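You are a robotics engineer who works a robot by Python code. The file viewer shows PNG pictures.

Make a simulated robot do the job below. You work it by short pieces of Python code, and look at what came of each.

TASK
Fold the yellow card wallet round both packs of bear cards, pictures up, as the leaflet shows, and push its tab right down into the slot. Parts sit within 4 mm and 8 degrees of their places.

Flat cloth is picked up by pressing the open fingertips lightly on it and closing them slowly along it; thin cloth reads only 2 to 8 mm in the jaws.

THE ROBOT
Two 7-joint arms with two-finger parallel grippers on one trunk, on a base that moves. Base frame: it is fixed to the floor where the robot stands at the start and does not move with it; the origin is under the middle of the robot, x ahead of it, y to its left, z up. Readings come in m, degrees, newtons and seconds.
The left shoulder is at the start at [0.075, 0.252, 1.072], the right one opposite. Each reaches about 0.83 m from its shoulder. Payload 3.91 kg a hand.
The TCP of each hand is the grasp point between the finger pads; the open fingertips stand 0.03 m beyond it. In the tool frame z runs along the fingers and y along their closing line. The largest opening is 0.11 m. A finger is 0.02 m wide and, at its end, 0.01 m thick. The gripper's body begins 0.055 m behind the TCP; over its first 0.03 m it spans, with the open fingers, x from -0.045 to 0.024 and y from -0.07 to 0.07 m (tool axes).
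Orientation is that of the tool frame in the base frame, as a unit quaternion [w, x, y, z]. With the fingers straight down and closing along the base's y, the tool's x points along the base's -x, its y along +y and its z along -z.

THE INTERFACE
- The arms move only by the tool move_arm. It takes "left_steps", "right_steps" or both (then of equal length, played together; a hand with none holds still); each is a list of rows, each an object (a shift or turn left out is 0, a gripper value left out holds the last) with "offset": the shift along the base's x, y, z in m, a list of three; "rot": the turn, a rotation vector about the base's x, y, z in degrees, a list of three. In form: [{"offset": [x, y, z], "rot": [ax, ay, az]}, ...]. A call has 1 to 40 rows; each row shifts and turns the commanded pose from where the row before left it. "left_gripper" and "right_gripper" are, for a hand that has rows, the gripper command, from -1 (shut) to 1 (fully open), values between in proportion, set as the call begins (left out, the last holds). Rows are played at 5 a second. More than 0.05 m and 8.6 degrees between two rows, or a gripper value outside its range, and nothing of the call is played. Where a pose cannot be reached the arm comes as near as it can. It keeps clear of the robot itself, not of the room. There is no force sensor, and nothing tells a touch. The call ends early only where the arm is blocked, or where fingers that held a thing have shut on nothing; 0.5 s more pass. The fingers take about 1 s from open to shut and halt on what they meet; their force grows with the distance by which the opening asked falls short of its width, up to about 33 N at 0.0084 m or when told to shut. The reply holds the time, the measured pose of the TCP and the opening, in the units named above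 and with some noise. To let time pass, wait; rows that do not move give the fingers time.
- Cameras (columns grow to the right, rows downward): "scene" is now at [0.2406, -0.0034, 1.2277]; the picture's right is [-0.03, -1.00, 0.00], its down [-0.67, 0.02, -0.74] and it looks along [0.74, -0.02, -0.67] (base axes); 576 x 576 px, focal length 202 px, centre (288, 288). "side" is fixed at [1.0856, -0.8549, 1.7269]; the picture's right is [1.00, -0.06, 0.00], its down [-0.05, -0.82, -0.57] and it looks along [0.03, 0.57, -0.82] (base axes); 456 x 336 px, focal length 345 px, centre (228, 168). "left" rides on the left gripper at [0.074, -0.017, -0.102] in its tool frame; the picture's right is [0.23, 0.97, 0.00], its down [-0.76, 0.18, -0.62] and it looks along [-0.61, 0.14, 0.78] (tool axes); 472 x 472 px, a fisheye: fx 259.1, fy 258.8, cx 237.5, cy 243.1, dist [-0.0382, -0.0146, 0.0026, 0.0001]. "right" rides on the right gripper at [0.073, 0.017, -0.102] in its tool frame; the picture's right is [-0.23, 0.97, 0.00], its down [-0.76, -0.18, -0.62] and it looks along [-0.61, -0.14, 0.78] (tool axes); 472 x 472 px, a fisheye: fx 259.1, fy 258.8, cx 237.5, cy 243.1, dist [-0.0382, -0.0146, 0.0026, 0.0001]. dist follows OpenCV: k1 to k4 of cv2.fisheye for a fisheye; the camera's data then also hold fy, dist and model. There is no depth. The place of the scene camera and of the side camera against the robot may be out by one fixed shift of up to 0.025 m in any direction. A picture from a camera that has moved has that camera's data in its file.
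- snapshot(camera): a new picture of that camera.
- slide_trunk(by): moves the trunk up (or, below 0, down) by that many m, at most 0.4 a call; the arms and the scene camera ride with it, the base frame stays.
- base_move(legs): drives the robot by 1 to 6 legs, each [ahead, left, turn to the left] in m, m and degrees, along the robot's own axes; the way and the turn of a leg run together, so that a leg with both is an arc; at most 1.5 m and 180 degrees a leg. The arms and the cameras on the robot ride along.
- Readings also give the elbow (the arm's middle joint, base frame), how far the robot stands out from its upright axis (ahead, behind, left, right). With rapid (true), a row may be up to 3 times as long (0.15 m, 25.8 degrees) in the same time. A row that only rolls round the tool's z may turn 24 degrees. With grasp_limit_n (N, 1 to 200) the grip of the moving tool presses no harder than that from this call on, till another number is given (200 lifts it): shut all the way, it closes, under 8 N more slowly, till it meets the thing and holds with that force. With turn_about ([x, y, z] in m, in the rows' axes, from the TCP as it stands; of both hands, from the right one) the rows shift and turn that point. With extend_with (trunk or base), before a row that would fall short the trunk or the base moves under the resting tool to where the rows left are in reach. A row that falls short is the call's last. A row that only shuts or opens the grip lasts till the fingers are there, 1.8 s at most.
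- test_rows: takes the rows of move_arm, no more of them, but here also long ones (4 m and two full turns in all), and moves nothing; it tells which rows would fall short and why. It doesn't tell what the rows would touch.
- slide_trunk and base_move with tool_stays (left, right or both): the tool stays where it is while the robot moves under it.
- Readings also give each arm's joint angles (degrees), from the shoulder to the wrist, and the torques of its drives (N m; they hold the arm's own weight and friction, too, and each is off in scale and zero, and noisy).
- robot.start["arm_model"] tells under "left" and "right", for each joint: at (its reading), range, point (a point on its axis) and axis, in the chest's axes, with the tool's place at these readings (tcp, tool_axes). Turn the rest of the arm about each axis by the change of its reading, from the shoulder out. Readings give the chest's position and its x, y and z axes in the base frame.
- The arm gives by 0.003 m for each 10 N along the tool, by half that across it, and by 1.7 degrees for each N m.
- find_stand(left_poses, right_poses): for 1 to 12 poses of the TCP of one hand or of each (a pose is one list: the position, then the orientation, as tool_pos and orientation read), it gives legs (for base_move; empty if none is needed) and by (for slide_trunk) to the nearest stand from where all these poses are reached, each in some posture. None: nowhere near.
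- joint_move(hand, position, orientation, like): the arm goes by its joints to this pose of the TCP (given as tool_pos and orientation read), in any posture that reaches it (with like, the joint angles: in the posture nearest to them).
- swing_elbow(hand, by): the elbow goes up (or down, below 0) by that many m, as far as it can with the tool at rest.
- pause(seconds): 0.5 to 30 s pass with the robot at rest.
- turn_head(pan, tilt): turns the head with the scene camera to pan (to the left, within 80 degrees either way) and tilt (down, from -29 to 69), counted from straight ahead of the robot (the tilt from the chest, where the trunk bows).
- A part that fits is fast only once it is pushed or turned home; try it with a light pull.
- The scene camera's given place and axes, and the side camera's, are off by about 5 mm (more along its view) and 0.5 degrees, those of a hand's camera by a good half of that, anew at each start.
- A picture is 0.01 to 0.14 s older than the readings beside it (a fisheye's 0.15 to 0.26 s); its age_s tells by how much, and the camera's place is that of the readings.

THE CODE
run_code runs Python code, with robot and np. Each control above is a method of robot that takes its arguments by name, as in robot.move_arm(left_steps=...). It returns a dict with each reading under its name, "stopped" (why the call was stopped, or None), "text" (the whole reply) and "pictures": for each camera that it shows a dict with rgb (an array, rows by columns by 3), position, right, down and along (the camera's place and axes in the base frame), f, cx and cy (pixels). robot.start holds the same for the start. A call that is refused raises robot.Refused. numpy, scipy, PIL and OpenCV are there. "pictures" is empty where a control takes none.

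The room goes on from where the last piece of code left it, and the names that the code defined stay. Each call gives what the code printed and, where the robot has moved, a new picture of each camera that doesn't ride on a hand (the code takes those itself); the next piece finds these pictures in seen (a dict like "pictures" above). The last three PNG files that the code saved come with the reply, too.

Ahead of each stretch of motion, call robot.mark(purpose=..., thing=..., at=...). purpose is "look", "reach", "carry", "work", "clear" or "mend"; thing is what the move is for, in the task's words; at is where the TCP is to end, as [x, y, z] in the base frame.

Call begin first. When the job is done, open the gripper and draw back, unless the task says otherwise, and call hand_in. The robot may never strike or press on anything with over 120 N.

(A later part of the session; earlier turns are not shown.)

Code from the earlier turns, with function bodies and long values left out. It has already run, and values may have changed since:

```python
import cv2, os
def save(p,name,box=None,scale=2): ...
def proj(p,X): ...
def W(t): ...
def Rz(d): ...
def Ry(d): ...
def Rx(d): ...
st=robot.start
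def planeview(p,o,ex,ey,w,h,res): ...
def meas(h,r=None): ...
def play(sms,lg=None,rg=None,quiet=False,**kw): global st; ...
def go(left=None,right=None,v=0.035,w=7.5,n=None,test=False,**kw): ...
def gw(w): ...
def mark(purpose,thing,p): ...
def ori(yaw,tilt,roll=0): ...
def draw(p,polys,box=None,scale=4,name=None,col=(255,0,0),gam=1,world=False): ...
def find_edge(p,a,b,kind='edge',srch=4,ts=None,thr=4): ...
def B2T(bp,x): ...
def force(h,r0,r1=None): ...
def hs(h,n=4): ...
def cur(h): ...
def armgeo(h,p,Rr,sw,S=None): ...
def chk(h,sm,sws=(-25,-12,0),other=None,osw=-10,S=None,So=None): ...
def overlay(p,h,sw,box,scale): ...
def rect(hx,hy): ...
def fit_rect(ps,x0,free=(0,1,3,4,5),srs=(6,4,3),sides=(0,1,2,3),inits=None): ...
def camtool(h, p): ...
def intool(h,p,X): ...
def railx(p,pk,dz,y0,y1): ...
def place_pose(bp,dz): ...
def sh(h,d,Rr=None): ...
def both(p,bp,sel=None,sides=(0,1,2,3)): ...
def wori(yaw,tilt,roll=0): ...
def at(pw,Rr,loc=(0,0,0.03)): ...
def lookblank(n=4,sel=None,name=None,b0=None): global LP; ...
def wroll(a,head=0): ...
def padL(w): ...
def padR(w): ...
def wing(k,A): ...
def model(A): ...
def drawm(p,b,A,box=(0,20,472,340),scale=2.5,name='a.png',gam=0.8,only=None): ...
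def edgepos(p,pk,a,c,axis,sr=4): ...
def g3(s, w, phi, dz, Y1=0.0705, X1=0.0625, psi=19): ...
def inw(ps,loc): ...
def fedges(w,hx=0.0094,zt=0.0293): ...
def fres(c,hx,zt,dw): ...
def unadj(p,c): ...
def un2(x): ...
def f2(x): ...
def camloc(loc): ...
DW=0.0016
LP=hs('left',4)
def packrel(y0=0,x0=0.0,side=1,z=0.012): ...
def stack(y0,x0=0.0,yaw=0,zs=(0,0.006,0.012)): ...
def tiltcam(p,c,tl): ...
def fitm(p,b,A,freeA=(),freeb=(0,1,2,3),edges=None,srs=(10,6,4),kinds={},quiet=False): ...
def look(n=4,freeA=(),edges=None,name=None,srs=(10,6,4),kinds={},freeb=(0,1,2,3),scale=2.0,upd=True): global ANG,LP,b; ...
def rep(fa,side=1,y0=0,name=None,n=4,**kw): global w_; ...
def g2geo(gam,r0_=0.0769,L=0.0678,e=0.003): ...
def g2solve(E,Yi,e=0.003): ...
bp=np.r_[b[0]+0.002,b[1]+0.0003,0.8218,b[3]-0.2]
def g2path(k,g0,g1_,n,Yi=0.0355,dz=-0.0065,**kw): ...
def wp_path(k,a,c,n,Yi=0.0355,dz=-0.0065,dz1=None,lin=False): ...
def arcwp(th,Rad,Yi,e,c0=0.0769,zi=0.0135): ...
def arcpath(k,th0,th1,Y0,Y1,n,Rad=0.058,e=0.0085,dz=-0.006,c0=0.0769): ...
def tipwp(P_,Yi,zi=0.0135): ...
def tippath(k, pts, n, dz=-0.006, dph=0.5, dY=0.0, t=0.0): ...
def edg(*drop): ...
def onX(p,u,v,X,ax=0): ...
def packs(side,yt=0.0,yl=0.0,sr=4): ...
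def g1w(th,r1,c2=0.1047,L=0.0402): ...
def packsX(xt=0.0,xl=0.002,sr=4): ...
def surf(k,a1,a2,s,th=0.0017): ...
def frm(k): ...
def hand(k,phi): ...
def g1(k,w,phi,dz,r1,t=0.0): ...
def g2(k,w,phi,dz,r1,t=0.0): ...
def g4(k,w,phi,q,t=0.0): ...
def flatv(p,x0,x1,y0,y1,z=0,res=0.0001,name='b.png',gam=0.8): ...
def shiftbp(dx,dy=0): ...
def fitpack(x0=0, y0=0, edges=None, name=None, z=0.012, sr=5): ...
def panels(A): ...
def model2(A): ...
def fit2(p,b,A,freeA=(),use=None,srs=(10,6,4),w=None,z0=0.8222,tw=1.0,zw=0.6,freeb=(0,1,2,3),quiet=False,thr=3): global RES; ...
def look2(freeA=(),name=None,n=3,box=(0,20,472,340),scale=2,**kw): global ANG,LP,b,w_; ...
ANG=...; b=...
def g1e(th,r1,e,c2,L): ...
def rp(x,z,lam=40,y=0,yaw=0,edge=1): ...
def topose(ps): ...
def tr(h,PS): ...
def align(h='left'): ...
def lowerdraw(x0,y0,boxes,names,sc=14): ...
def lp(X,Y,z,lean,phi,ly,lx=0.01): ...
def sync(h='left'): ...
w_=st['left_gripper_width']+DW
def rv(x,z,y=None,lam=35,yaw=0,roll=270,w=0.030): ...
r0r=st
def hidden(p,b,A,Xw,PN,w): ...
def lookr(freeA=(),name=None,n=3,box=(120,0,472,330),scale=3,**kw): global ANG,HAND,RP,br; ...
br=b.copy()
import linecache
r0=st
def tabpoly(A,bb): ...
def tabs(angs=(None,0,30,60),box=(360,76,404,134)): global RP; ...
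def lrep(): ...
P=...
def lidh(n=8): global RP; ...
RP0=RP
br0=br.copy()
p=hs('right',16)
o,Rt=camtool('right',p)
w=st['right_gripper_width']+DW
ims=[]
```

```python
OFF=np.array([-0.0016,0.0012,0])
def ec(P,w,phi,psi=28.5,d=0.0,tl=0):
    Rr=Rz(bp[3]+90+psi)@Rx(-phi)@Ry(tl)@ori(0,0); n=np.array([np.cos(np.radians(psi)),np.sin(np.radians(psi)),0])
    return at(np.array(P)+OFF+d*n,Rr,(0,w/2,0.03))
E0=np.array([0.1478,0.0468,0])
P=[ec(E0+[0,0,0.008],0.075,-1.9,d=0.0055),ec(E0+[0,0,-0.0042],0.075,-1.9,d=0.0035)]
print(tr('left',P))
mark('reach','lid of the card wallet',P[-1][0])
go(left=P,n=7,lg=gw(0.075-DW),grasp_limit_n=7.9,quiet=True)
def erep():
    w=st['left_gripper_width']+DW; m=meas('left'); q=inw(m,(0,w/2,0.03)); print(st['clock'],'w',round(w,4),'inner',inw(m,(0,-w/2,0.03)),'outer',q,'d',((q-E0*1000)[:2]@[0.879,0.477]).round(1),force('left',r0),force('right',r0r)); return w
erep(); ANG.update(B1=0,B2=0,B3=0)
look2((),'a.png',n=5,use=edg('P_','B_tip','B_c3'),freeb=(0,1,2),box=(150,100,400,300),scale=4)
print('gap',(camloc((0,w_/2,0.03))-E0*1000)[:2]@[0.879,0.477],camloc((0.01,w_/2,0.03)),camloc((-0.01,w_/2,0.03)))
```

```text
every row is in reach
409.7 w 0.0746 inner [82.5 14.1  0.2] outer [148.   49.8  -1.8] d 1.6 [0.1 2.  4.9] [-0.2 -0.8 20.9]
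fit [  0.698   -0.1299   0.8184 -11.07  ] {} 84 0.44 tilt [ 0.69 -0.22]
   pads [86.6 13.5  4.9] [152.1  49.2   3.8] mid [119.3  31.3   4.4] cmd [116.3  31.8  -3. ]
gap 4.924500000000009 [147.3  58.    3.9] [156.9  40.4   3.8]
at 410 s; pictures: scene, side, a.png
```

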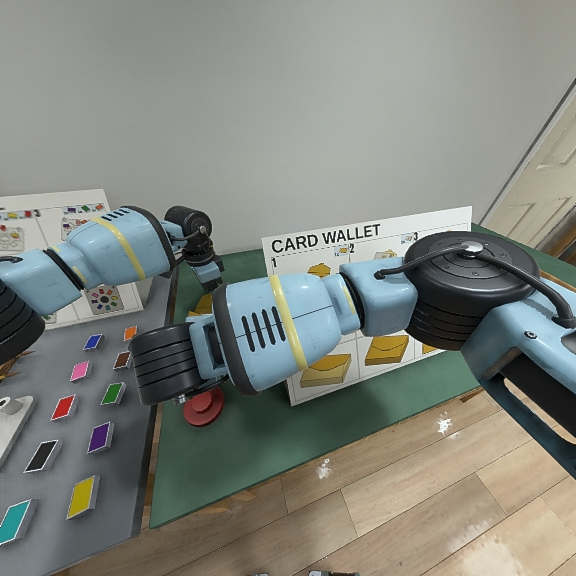

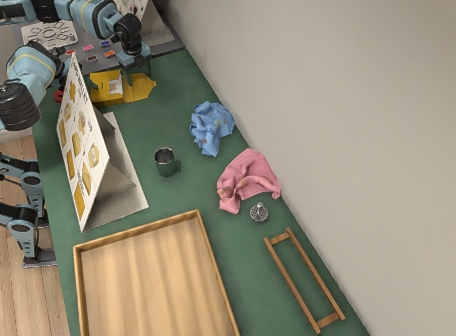

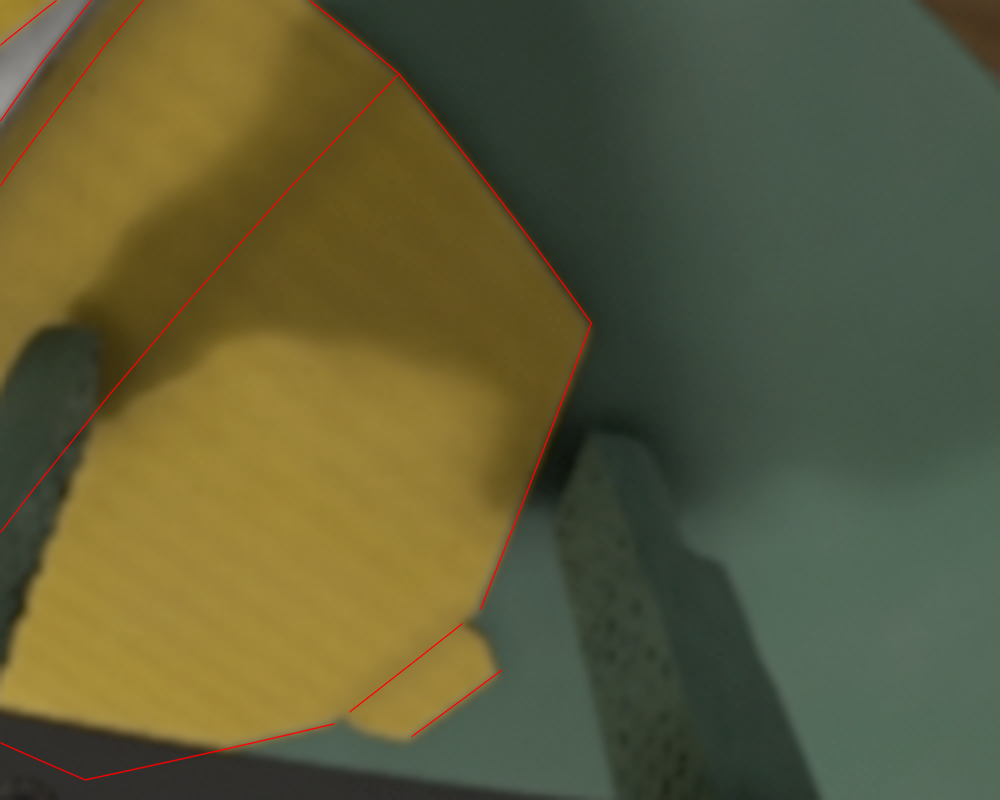

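```python
cen=lambda z,d,ph=-1.9,tl=0: ec(E0+[0,0,z],0.070,ph,d=d,tl=tl)
mark('work','lid of the card wallet',cen(0.006,-0.002)[0])
play({'left':[cen(-0.0042,d) for d in(-0.0008,-0.002,-0.002,-0.002,-0.002)]},lg=gw(0.060-DW),grasp_limit_n=3.0,quiet=True)
w=erep()
if w>0.064:
    play({'left':[cen(-0.001,-0.0022),cen(0.003,-0.0025,-3,-3),cen(0.007,-0.0028,-4.5,-7)]},quiet=True)
    w=erep(); lidh(5)
    draw(hs('left',4),[],(190,140,360,300),5,'a.png',gam=0.7); draw(hs('right',4),[],(310,30,430,150),7,'b.png',gam=0.8)
```

```text
410.8 w 0.0696 inner [85.1 14.7  0.4] outer [146.   48.2  -1.3] d -0.9 [5.9 0.5 3. ] [-0.5 -0.3 20.7]
412.4 w 0.0601 inner [87.2 14.5 13.5] outer [140.   42.9   8.6] d -8.7 [ 0.6 -0.6  0.1] [ 1.  -0.2 19.8]
B_gp 0.3 [2.1 2.2 2.3] | B_gp 0.8 [2.5 2.2 2.5] | B_gm 0.3 [2.4 2.5 2.5] | B_tip 0.8 [4.  3.7 3.7] |
at 412 s; pictures: scene, side, a.png, b.png
```

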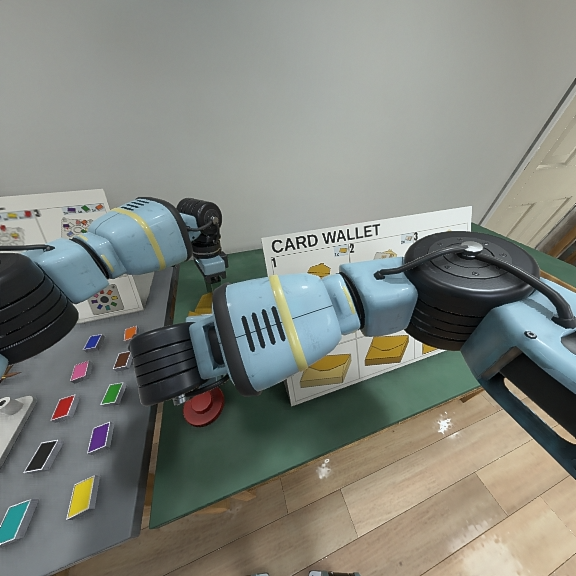

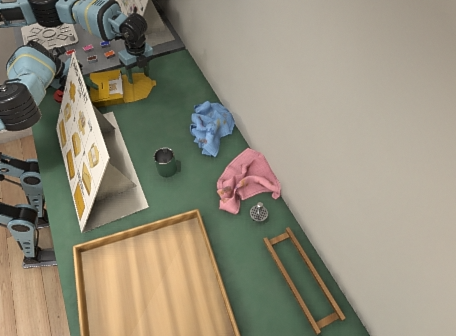

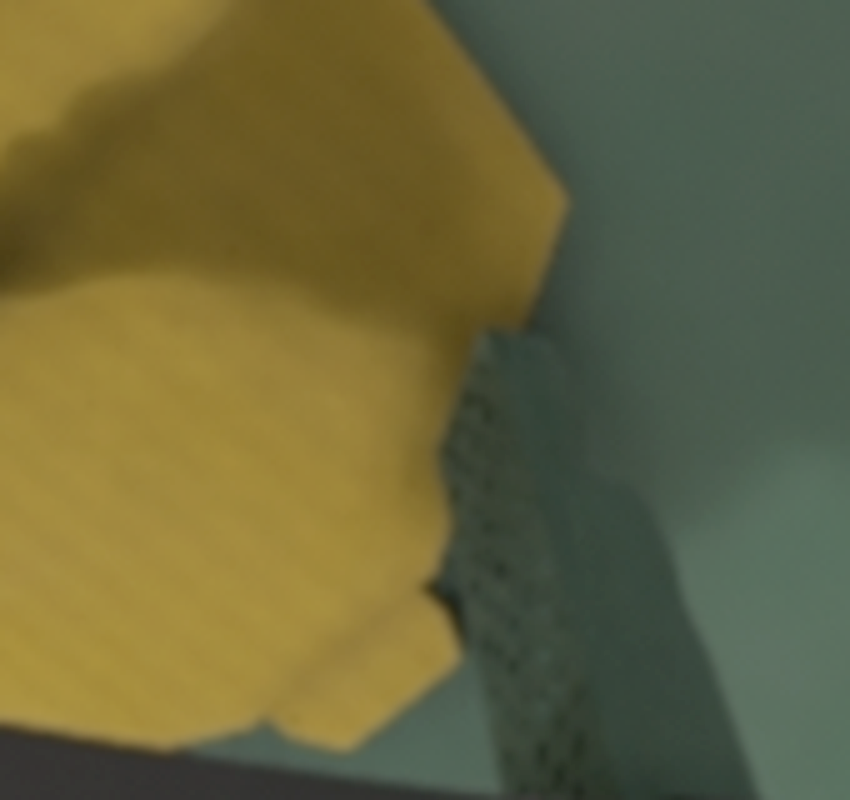

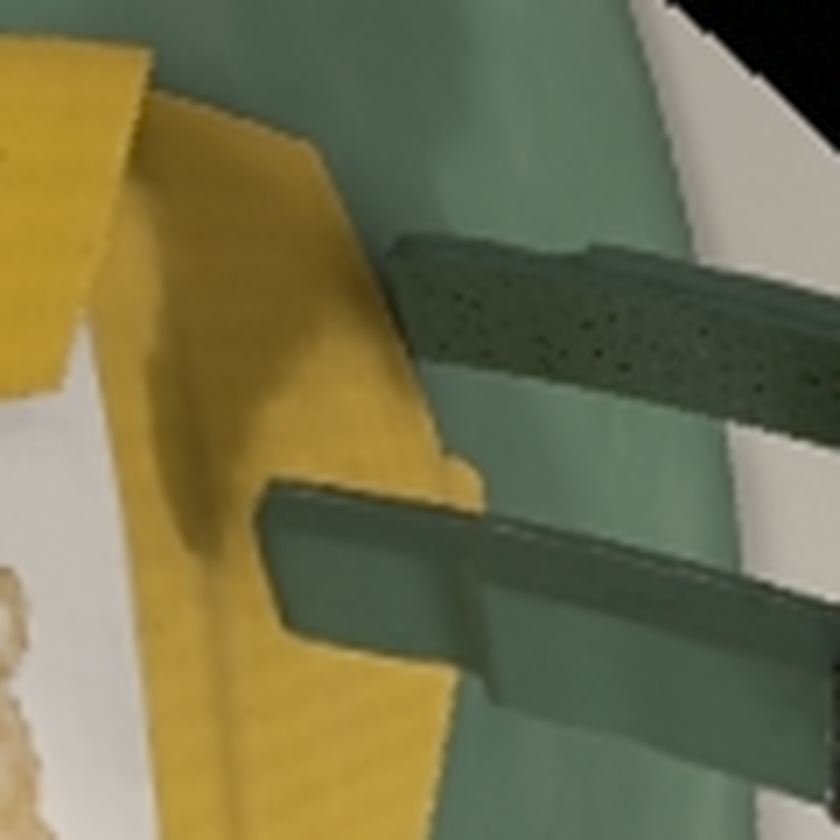

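```python
Pa=[ec(E0+[0,0,z],0.060,-5,d=d,tl=tl) for z,d,tl in((0.008,-0.001,-5),(0.006,0.004,-2),(0.001,0.004,0),(-0.003,0.0035,0))]
Pb=[ec(E0+[0,0,-0.003],0.056,-5,d=d) for d in(-0.0003,-0.002,-0.002,-0.002)]
Pc=[]
for B1,B2,ph,dz in((3,2,-5.5,-0.0035),(7,5,-6.5,-0.0035),(13,9,-8,-0.0035),(20,13,-9,-0.004),(28,17,-9,-0.006),(36,21,-8,-0.009),(43,25,-6,-0.012),(47,27,-5,-0.013)):
    th=np.radians(B1+B2); Pq=[0.0566+0.033*np.cos(np.radians(B1))+0.0582*np.cos(th),0.0468,0.033*np.sin(np.radians(B1))+0.0582*np.sin(th)+dz]
    Pc.append(ec(Pq,0.056,ph,np.degrees(np.arctan(0.543*np.cos(th))),d=-0.002))
print(tr('left',Pa+Pb+Pc))
mark('work','back wall and lid of the card wallet',Pc[-1][0])
play({'left':Pa},quiet=True); erep()
play({'left':Pb},lg=gw(0.047-DW),grasp_limit_n=3.0,quiet=True); w=erep()
if w>0.051:
    play({'left':Pc},quiet=True); erep()
    ANG.update(B1=48,B2=29,B3=0)
    lookr(('B1','B2','F1','F2'),'a.png',n=4,use=edg('P_'),srs=(20,12,6,4),box=(160,0,472,330))
    draw(hs('left',3),[],(0,20,472,340),2,'b.png',gam=0.7)
```

```text
every row is in reach
413.5 w 0.0598 inner [96.8 21.2  4.4] outer [149.1  49.9  -0.6] d 2.6 [0.6 0.2 5. ] [ 0.4 -0.2 20.2]
414.4 w 0.055 inner [96.  22.2  2.7] outer [144.1  48.5  -1.7] d -2.4 [5.9 0.1 3. ] [-0.3 -0.4 21.4]
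416.6 w 0.0482 inner [39.1 40.1 71.6] outer [86.6 47.2 67.4] d -53.6 [ 2.4  0.1 -1.2] [-1.2 -0.3 21.4]
fit [  0.6954  -0.1297   0.8239 -11.3863] {'B1': 58.0, 'B2': 12.2, 'F1': 90.9, 'F2': 92.8} 114 0.2 tilt [ 0.2  -0.43]
   right pads [array([-31.5, -12.7,  28.4]), array([-56.5, -12.8,   9.6])] cmd [-35.9 -13.2  18.6]
at 417 s; pictures: scene, side, a.png, b.png
```

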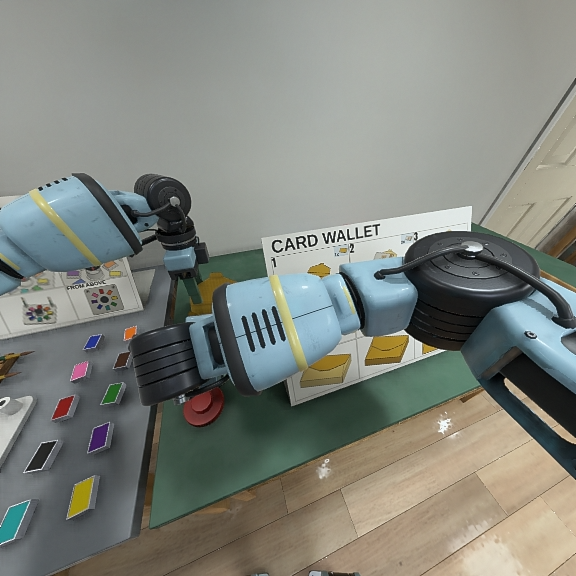

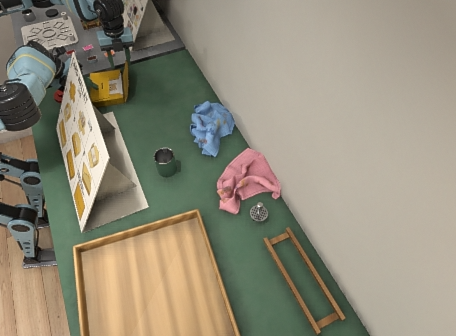

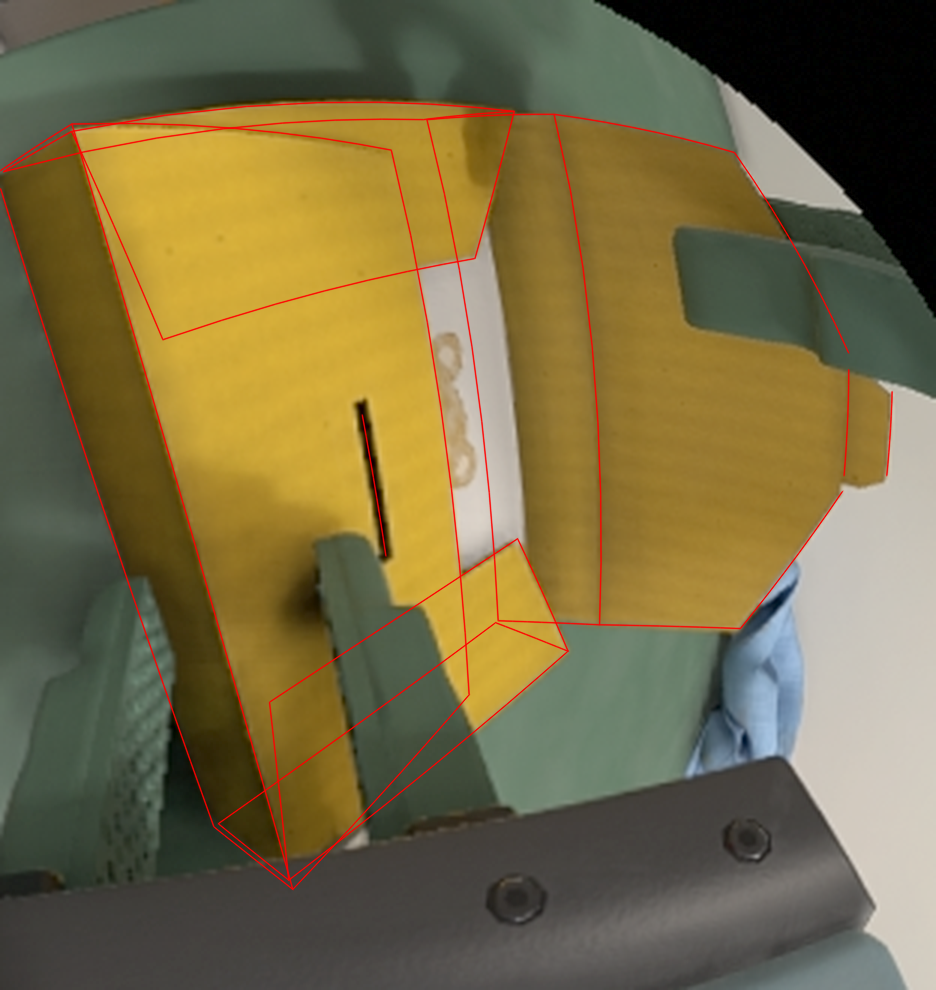

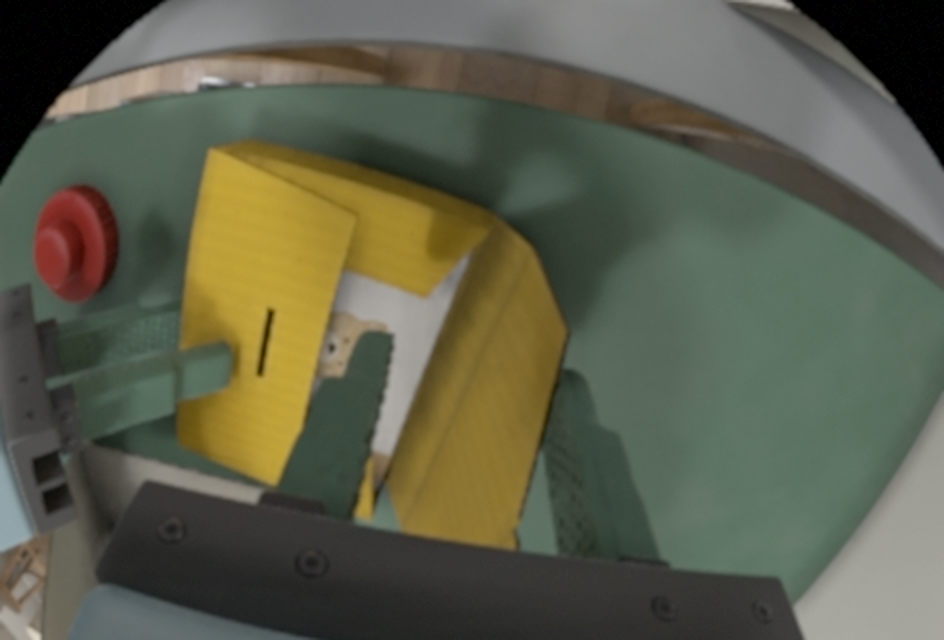

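```python
w=0.048
P1=[ec([0.120,0.047,0.060],w,-3,10),ec([0.150,0.045,0.050],w,-1,8),ec([0.168,0.034,0.046],w,0,3),ec([0.169,0.0,0.043],w,0,0)]
P2=[ec([0.168,0,0.025],w,1,0),ec([0.167,0,0.008],w,3,0),ec([0.1665,0,-0.002],w,4,0)]
print(tr('left',P1+P2))
mark('work','tab of the card wallet',P2[-1][0])
go(left=P1,n=8,grasp_limit_n=7.9,quiet=True); r0=st; lrep()
ANG.update(B1=26,B2=4); lookr(('B1','B2'),None,n=3,use=edg('P_'),srs=(16,10,6,4))
tip=np.mean(model(ANG)['B_tip'],0)*1000; print('tab tip',tip)
if tip[2]>44:
    go(left=P2,n=7,quiet=True); ANG.update(B1=0,B2=1); tabs((None,40,70,100))
```

```text
every row is in reach
418.5 0.0481 [108.1   0.   42.9] [166.2   0.   42.8] [0. 0. 0.] [-0.3  0.4 22.2]
fit [  0.6961  -0.1296   0.8237 -11.2486] {'B1': 26.8, 'B2': 1.8} 117 0.28 tilt [-0.08 -0.17]
   right pads [array([-31.8, -12.8,  28.8]), array([-56.9, -12.9,  10.1])] cmd [-35.9 -13.2  18.6]
tab tip [162.0561   0.      56.4087]
0.0479 [106.1   0.2  -0. ] [163.9   0.1   4.1] [ 1.6 -0.2 10.3] [ 0.7 -0.1 20.4]
fit [  0.6959  -0.1294   0.8238 -11.1769] {'B1': 0.8, 'B2': -1.3} 108 0.22 tilt [-0.18 -0.39]
   right pads [array([-31.6, -12.8,  28.7]), array([-56.7, -12.9,   9.9])] cmd [-35.9 -13.2  18.6]
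at 420 s; pictures: scene, side, b.png, a.png
```

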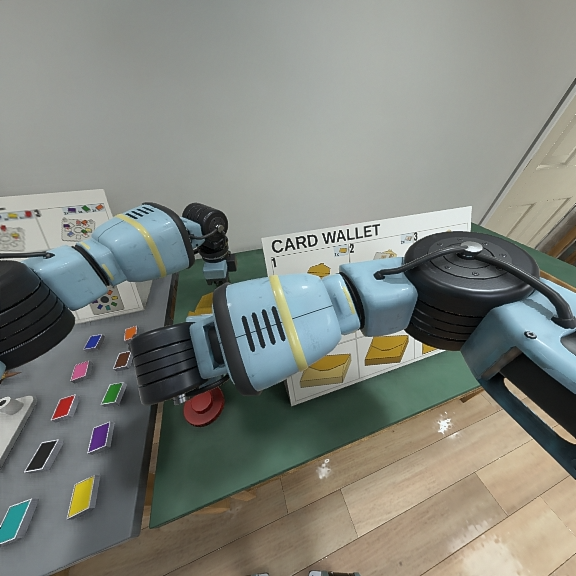

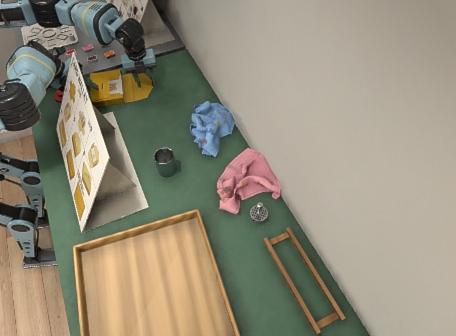

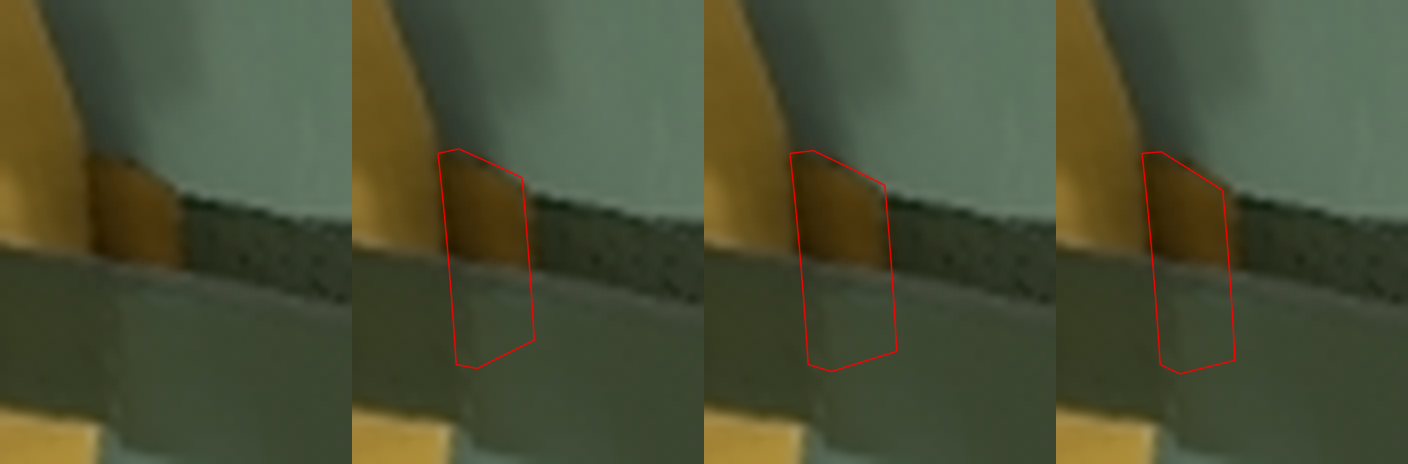

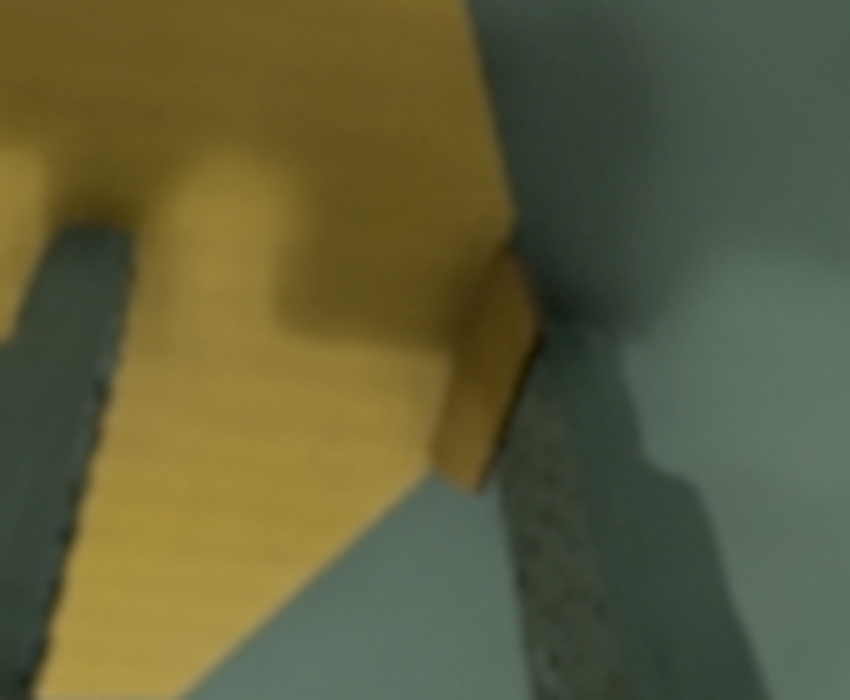

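```python
P=[ec([x,0,-0.0062+0.058*np.sin(np.radians(ph))],w,ph,0) for x,ph in((0.164,4.2),(0.1605,4.4),(0.157,4.2),(0.154,3.4),(0.1525,2.2),(0.152,1.6))]
play({'left':P},quiet=True); tabs((None,130,150,170))
```

```text
0.0469 [93.8  1.  -0.5] [150.6   1.    1.5] [10. -3.  9.] [-0.7  0.2 20.8]
fit [  0.6953  -0.1292   0.8238 -11.0758] {'B1': 0.4, 'B2': -0.7} 111 0.28 tilt [-0.11 -0.41]
   right pads [array([-31.6, -12.8,  28.6]), array([-56.7, -12.9,   9.8])] cmd [-35.9 -13.2  18.6]
at 422 s; pictures: scene, side, b.png, a.png
```

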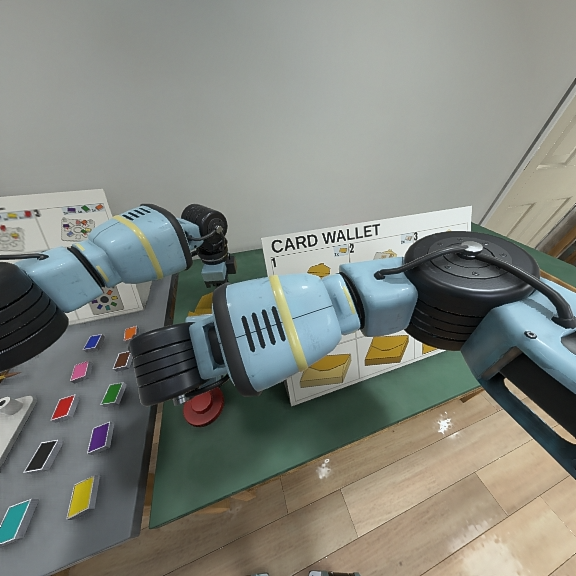

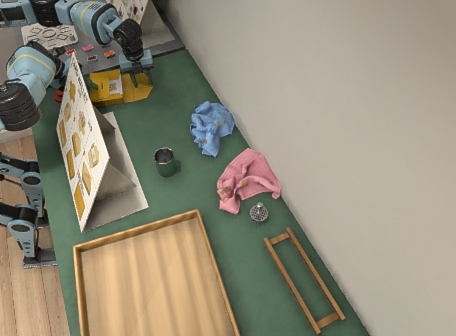

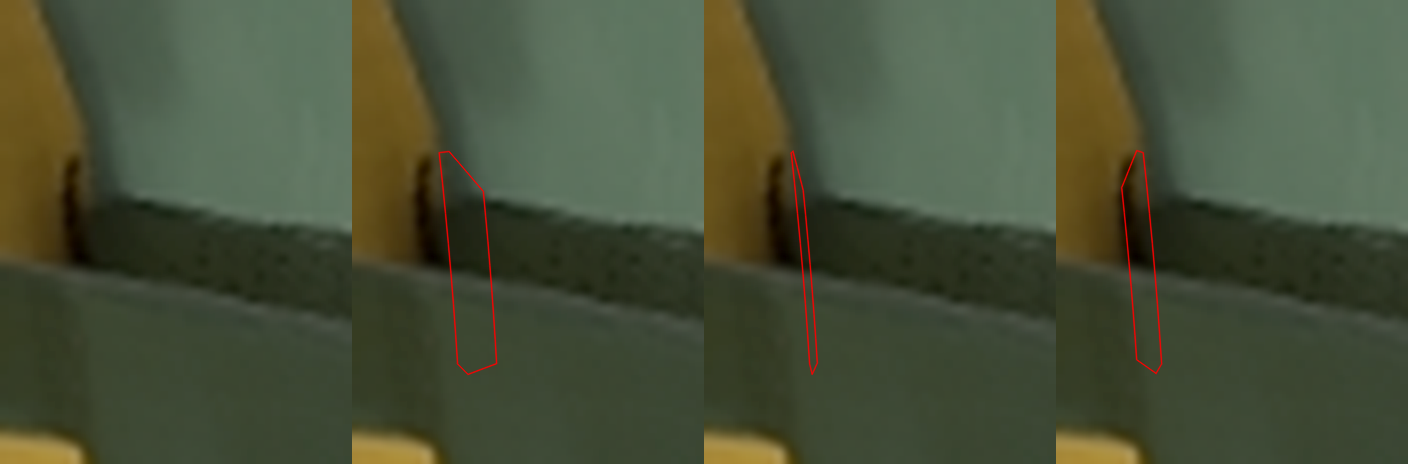

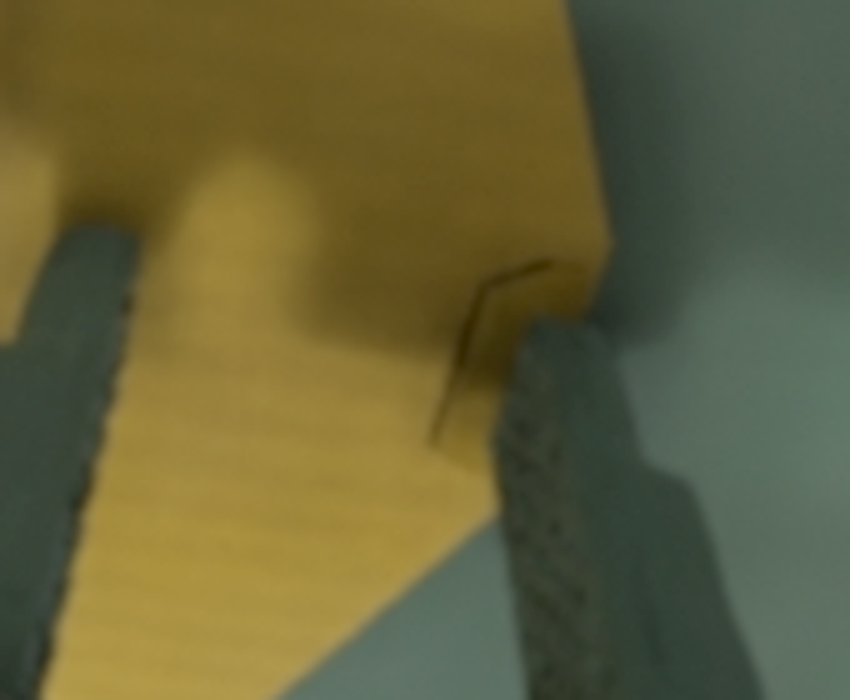

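```python
P=[ec([0.155,0,0.000],w,4,0),ec([0.163,0,0.003],w,5,0),ec([0.170,0,0.008],w,3,0),ec([0.171,0.002,0.030],w,2,0),ec([0.174,0.015,0.052],w,2,0)]
mark('reach','lid of the card wallet',ec([0.199,0.06,0.04],w,4,0)[0])
go(left=P,n=7,quiet=True); lrep()
ANG.update(B1=24,B2=2,B3=88); lookr(('B1','B2'),'a.png',n=4,use=edg('P_','B_tip','B_c3'),srs=(20,12,6,4),box=(160,0,472,330))
look2(('B1','B2'),None,n=5,use=edg('P_','B_tip','B_c3'),freeb=(0,1,2),zw=2)
save(np.hstack([draw(LP,[tabpoly(dict(ANG,B3=a),b)] if a is not None else [],(215,165,285,265),5,None,gam=0.7) for a in (None,70,85,100)]),'b.png',None,1)
```

```text
423.6 0.048 [112.6  15.   50.3] [170.5  15.2  52.4] [ 0.9 -0.5 -0.6] [-0.6 -0.3 21. ]
fit [  0.6956  -0.1292   0.8238 -11.1647] {'B1': 10.7, 'B2': -0.9} 113 0.26 tilt [-0.08 -0.41]
   right pads [array([-31.6, -13. ,  28.6]), array([-56.7, -13.1,   9.9])] cmd [-35.9 -13.2  18.6]
fit [  0.6974  -0.1295   0.8225 -11.07  ] {'B1': 8.4, 'B2': 3.5} 103 0.34 tilt [0.84 0.19]
   pads [126.7  12.5  50.8] [174.6  12.6  52.6] mid [150.6  12.5  51.7] cmd [148.4  16.2  51.2]
at 424 s; pictures: scene, side, a.png, b.png
```

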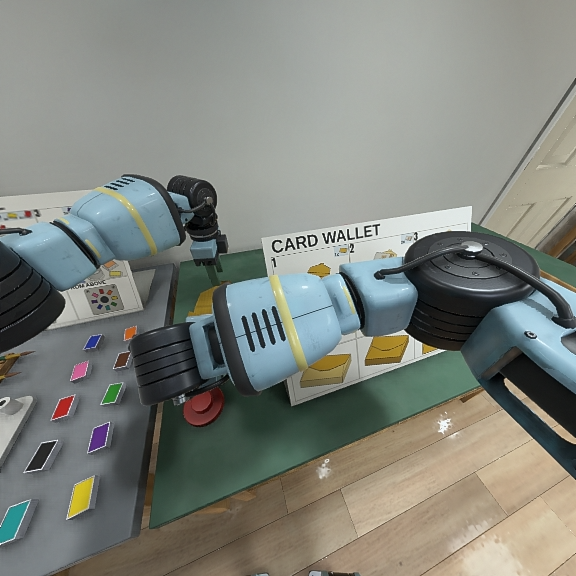

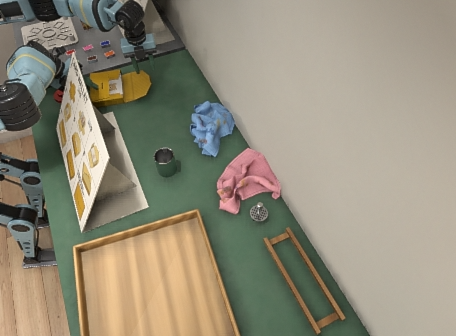

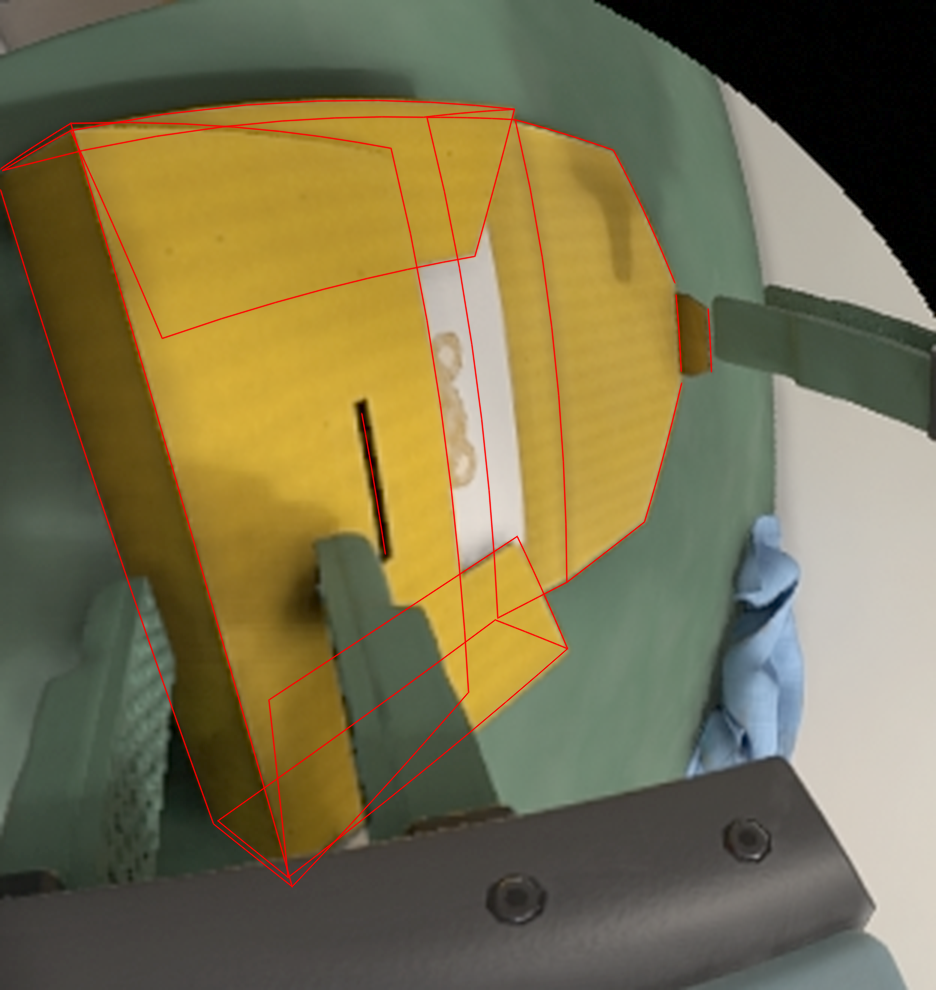

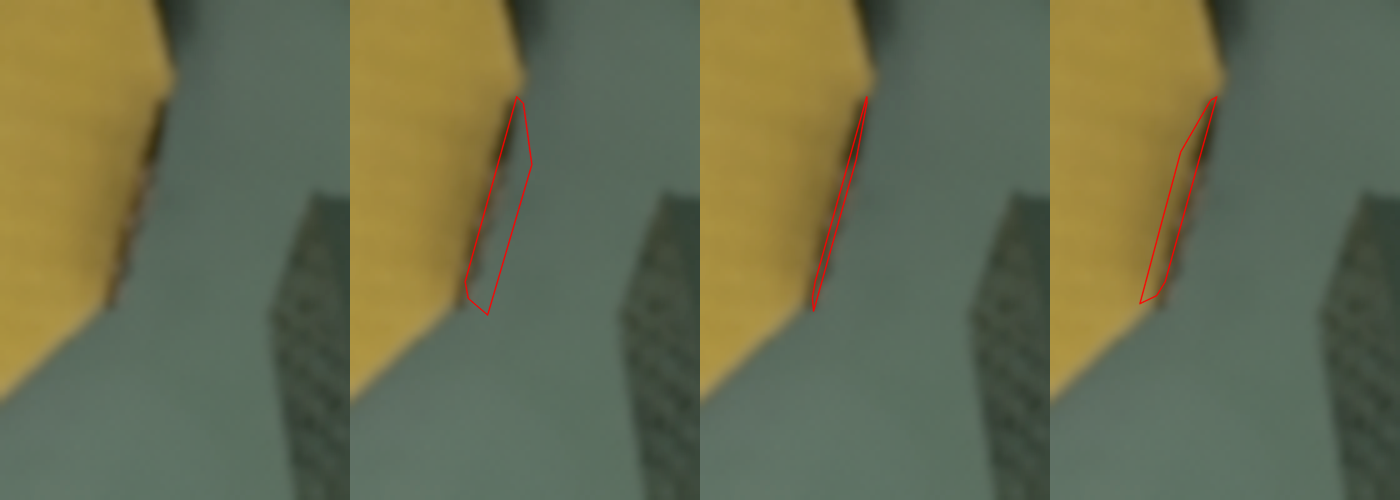

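```python
OFF=np.array([-0.002,0.002,0]); w=0.048
def fe(x,z,phi,Y=66): return at(np.array([x,Y,z])/1000+OFF,Rz(bp[3]+90)@Rx(-phi)@ori(0,0),(0,-(0.024+0.0097),0.03))
Pa=[fe(140,36,2,64),fe(145.5,20,2),fe(145,2.5,2)]
Pb=[fe(141.3,5,2),fe(138.3,14,2),fe(134,25,1),fe(126,38,0),fe(116,49,-2),fe(99,62,-5,65),fe(76,72,-9,63),fe(52.2,75,-14,60),fe(32,69.7,-18,58),fe(18.5,60,-20,58),fe(13.5,52,-20,58)]
print(tr('left',Pa+Pb)); chk('left',Pb)
go(left=Pa,n=6,quiet=True); lrep()
mark('work','back wall and lid of the card wallet',Pb[-1][0])
play({'left':Pb},quiet=True); lrep(); print(st['left_joint angles'])
ANG.update(B1=86,B2=71,B3=86); lookr(('B1','B2','F1','F2'),'a.png',n=4,use=edg('P_','B_tip'),srs=(20,12,6,4),box=(160,0,472,330))
look2(('B1','B2','L1'),'b.png',n=4,use=edg('P_','B_tip'),srs=(16,10,6,4),freeb=(0,1,2),zw=2)
```

```text
every row is in reach
sw -25 leaf 0.169 (row 9 pt 28) other arm 0.028 (row 0) ext 0.629
sw -12 leaf 0.169 (row 9 pt 28) other arm 0.041 (row 0) ext 0.629
sw 0 leaf 0.169 (row 9 pt 28) other arm 0.044 (row 0) ext 0.629
425.2 0.048 [143.3  66.9   3.1] [201.2  67.    5.2] [ 0.1 -0.4  0.9] [-0.4  0.2 20.8]
427.7 0.0481 [ 9.2 58.8 54.2] [63.9 58.8 34.5] [4.8 0.5 0.4] [-0.6 -0.3 20.8]
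[116.2, 26.6, -85.4, 61.4, -81.7, 105.7, 131.4]
fit [  0.6959  -0.1292   0.8236 -11.2955] {'B1': 93.7, 'B2': 55.5, 'F1': 91.7, 'F2': 92.1} 105 0.3 tilt [0.19 0.06]
   right pads [array([-31.3, -13.3,  29. ]), array([-56.8, -13.4,  10.2])] cmd [-35.8 -13.2  18.7]
fit [  0.6906  -0.1426   0.8222 -11.07  ] {'B1': 88.4, 'B2': 43.1, 'L1': 104.5} 53 0.69 tilt [16.2   0.18]
   pads [24.7 55.3 65.3] [70.7 59.5 51.9] mid [47.7 57.4 58.6] cmd [43.2 60.  40.5]
at 428 s; pictures: scene, side, a.png, b.png
```

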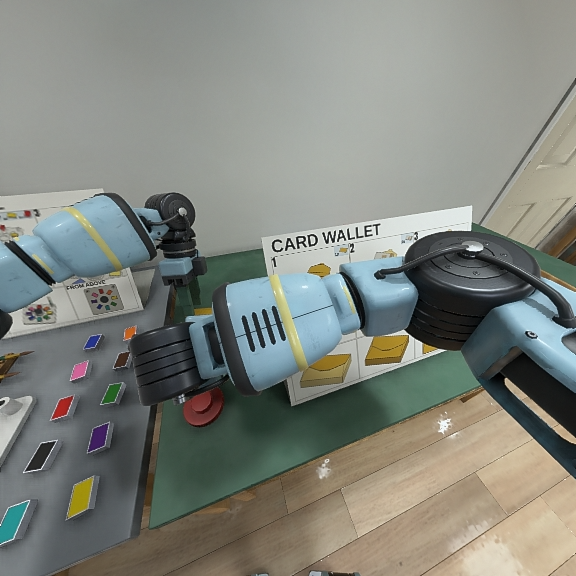

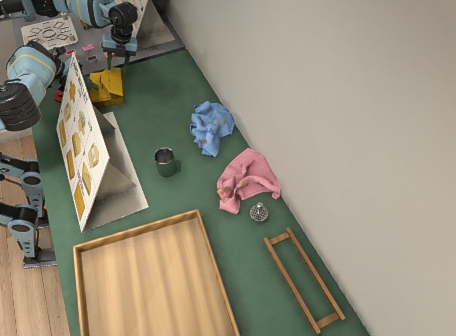

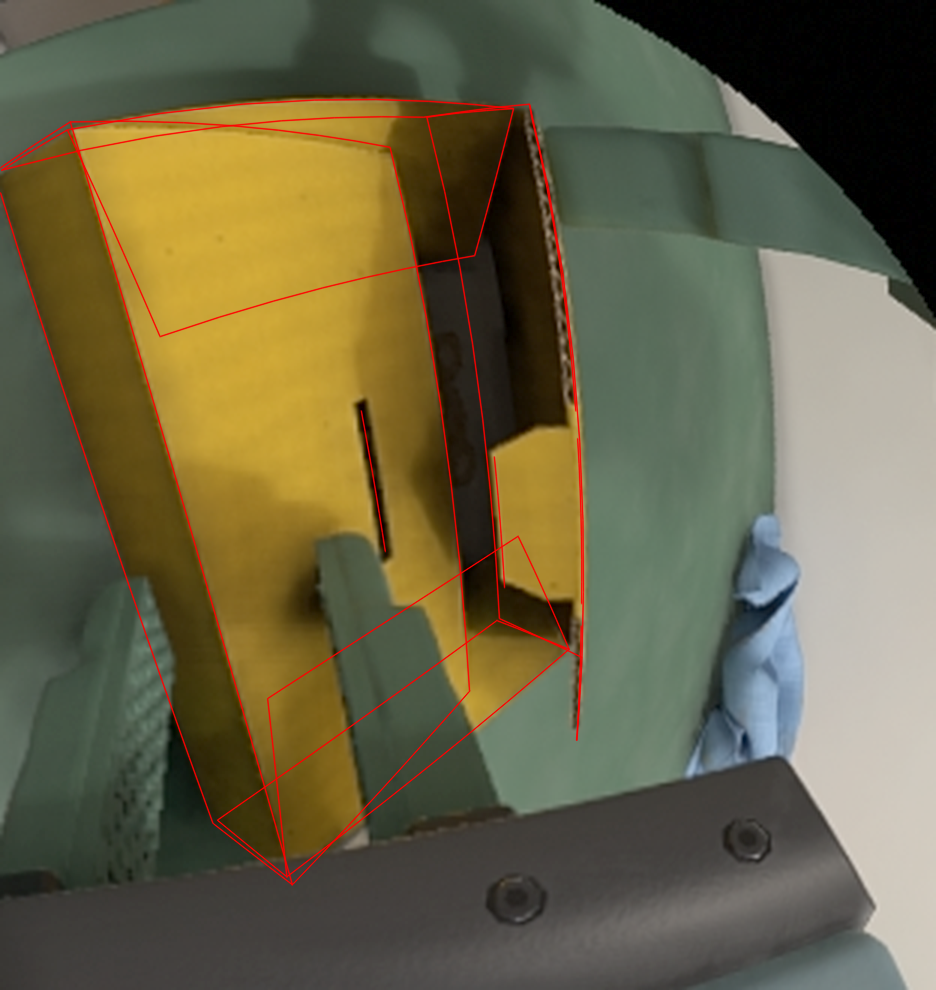

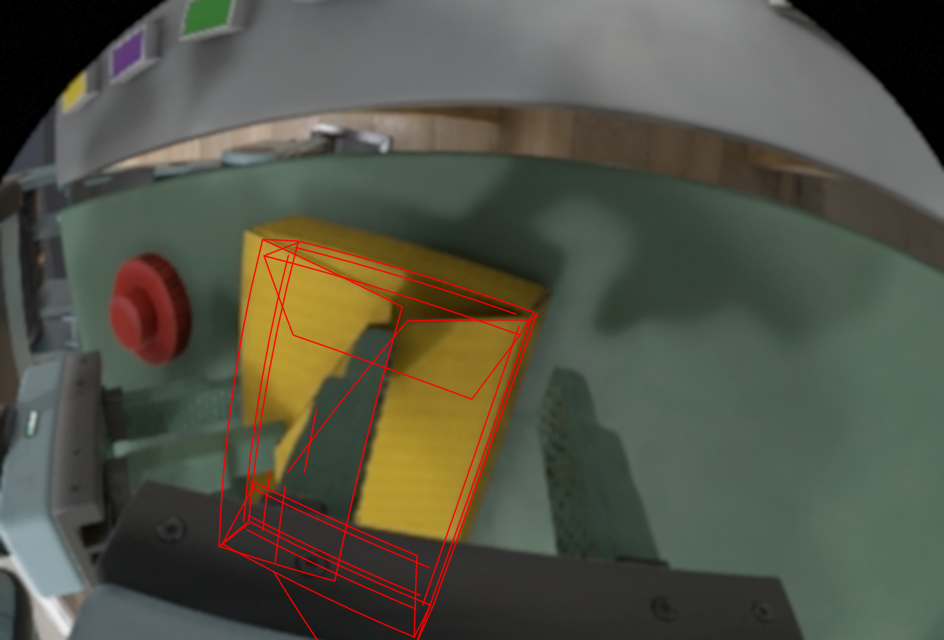

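```python
b=np.array([0.6974,-0.1295,0.8222,-11.15]); ANG.update(L1=91.5,L2=104)
p=hs('left',5); pr=hs('right',5)
ims=[];ims2=[]
for B1,B2 in((92,58),(78,74)):
    A=dict(ANG,B1=B1,B2=B2,B3=86)
    ims.append(draw(p,[B2T(b,np.array(v)) for n_,v in model2(A).items() if n_[0] in'BL' or n_ in('F_fp','F_fm','F_tip','F_c2')],(110,95,300,280),3.5,None,gam=0.7))
    ims2.append(draw(pr,[B2T(br,np.array(v)) for n_,v in model2(A).items() if n_[0]=='B']+[tabpoly(A,br)],(260,20,380,260),3.5,None,gam=0.8))
save(np.hstack(ims),'a.png',None,1); save(np.hstack(ims2),'b.png',None,1)
draw(p,[],(110,95,300,280),5,'c.png',gam=0.7)
```

```text
at 428 s; pictures: a.png, b.png, c.png
```

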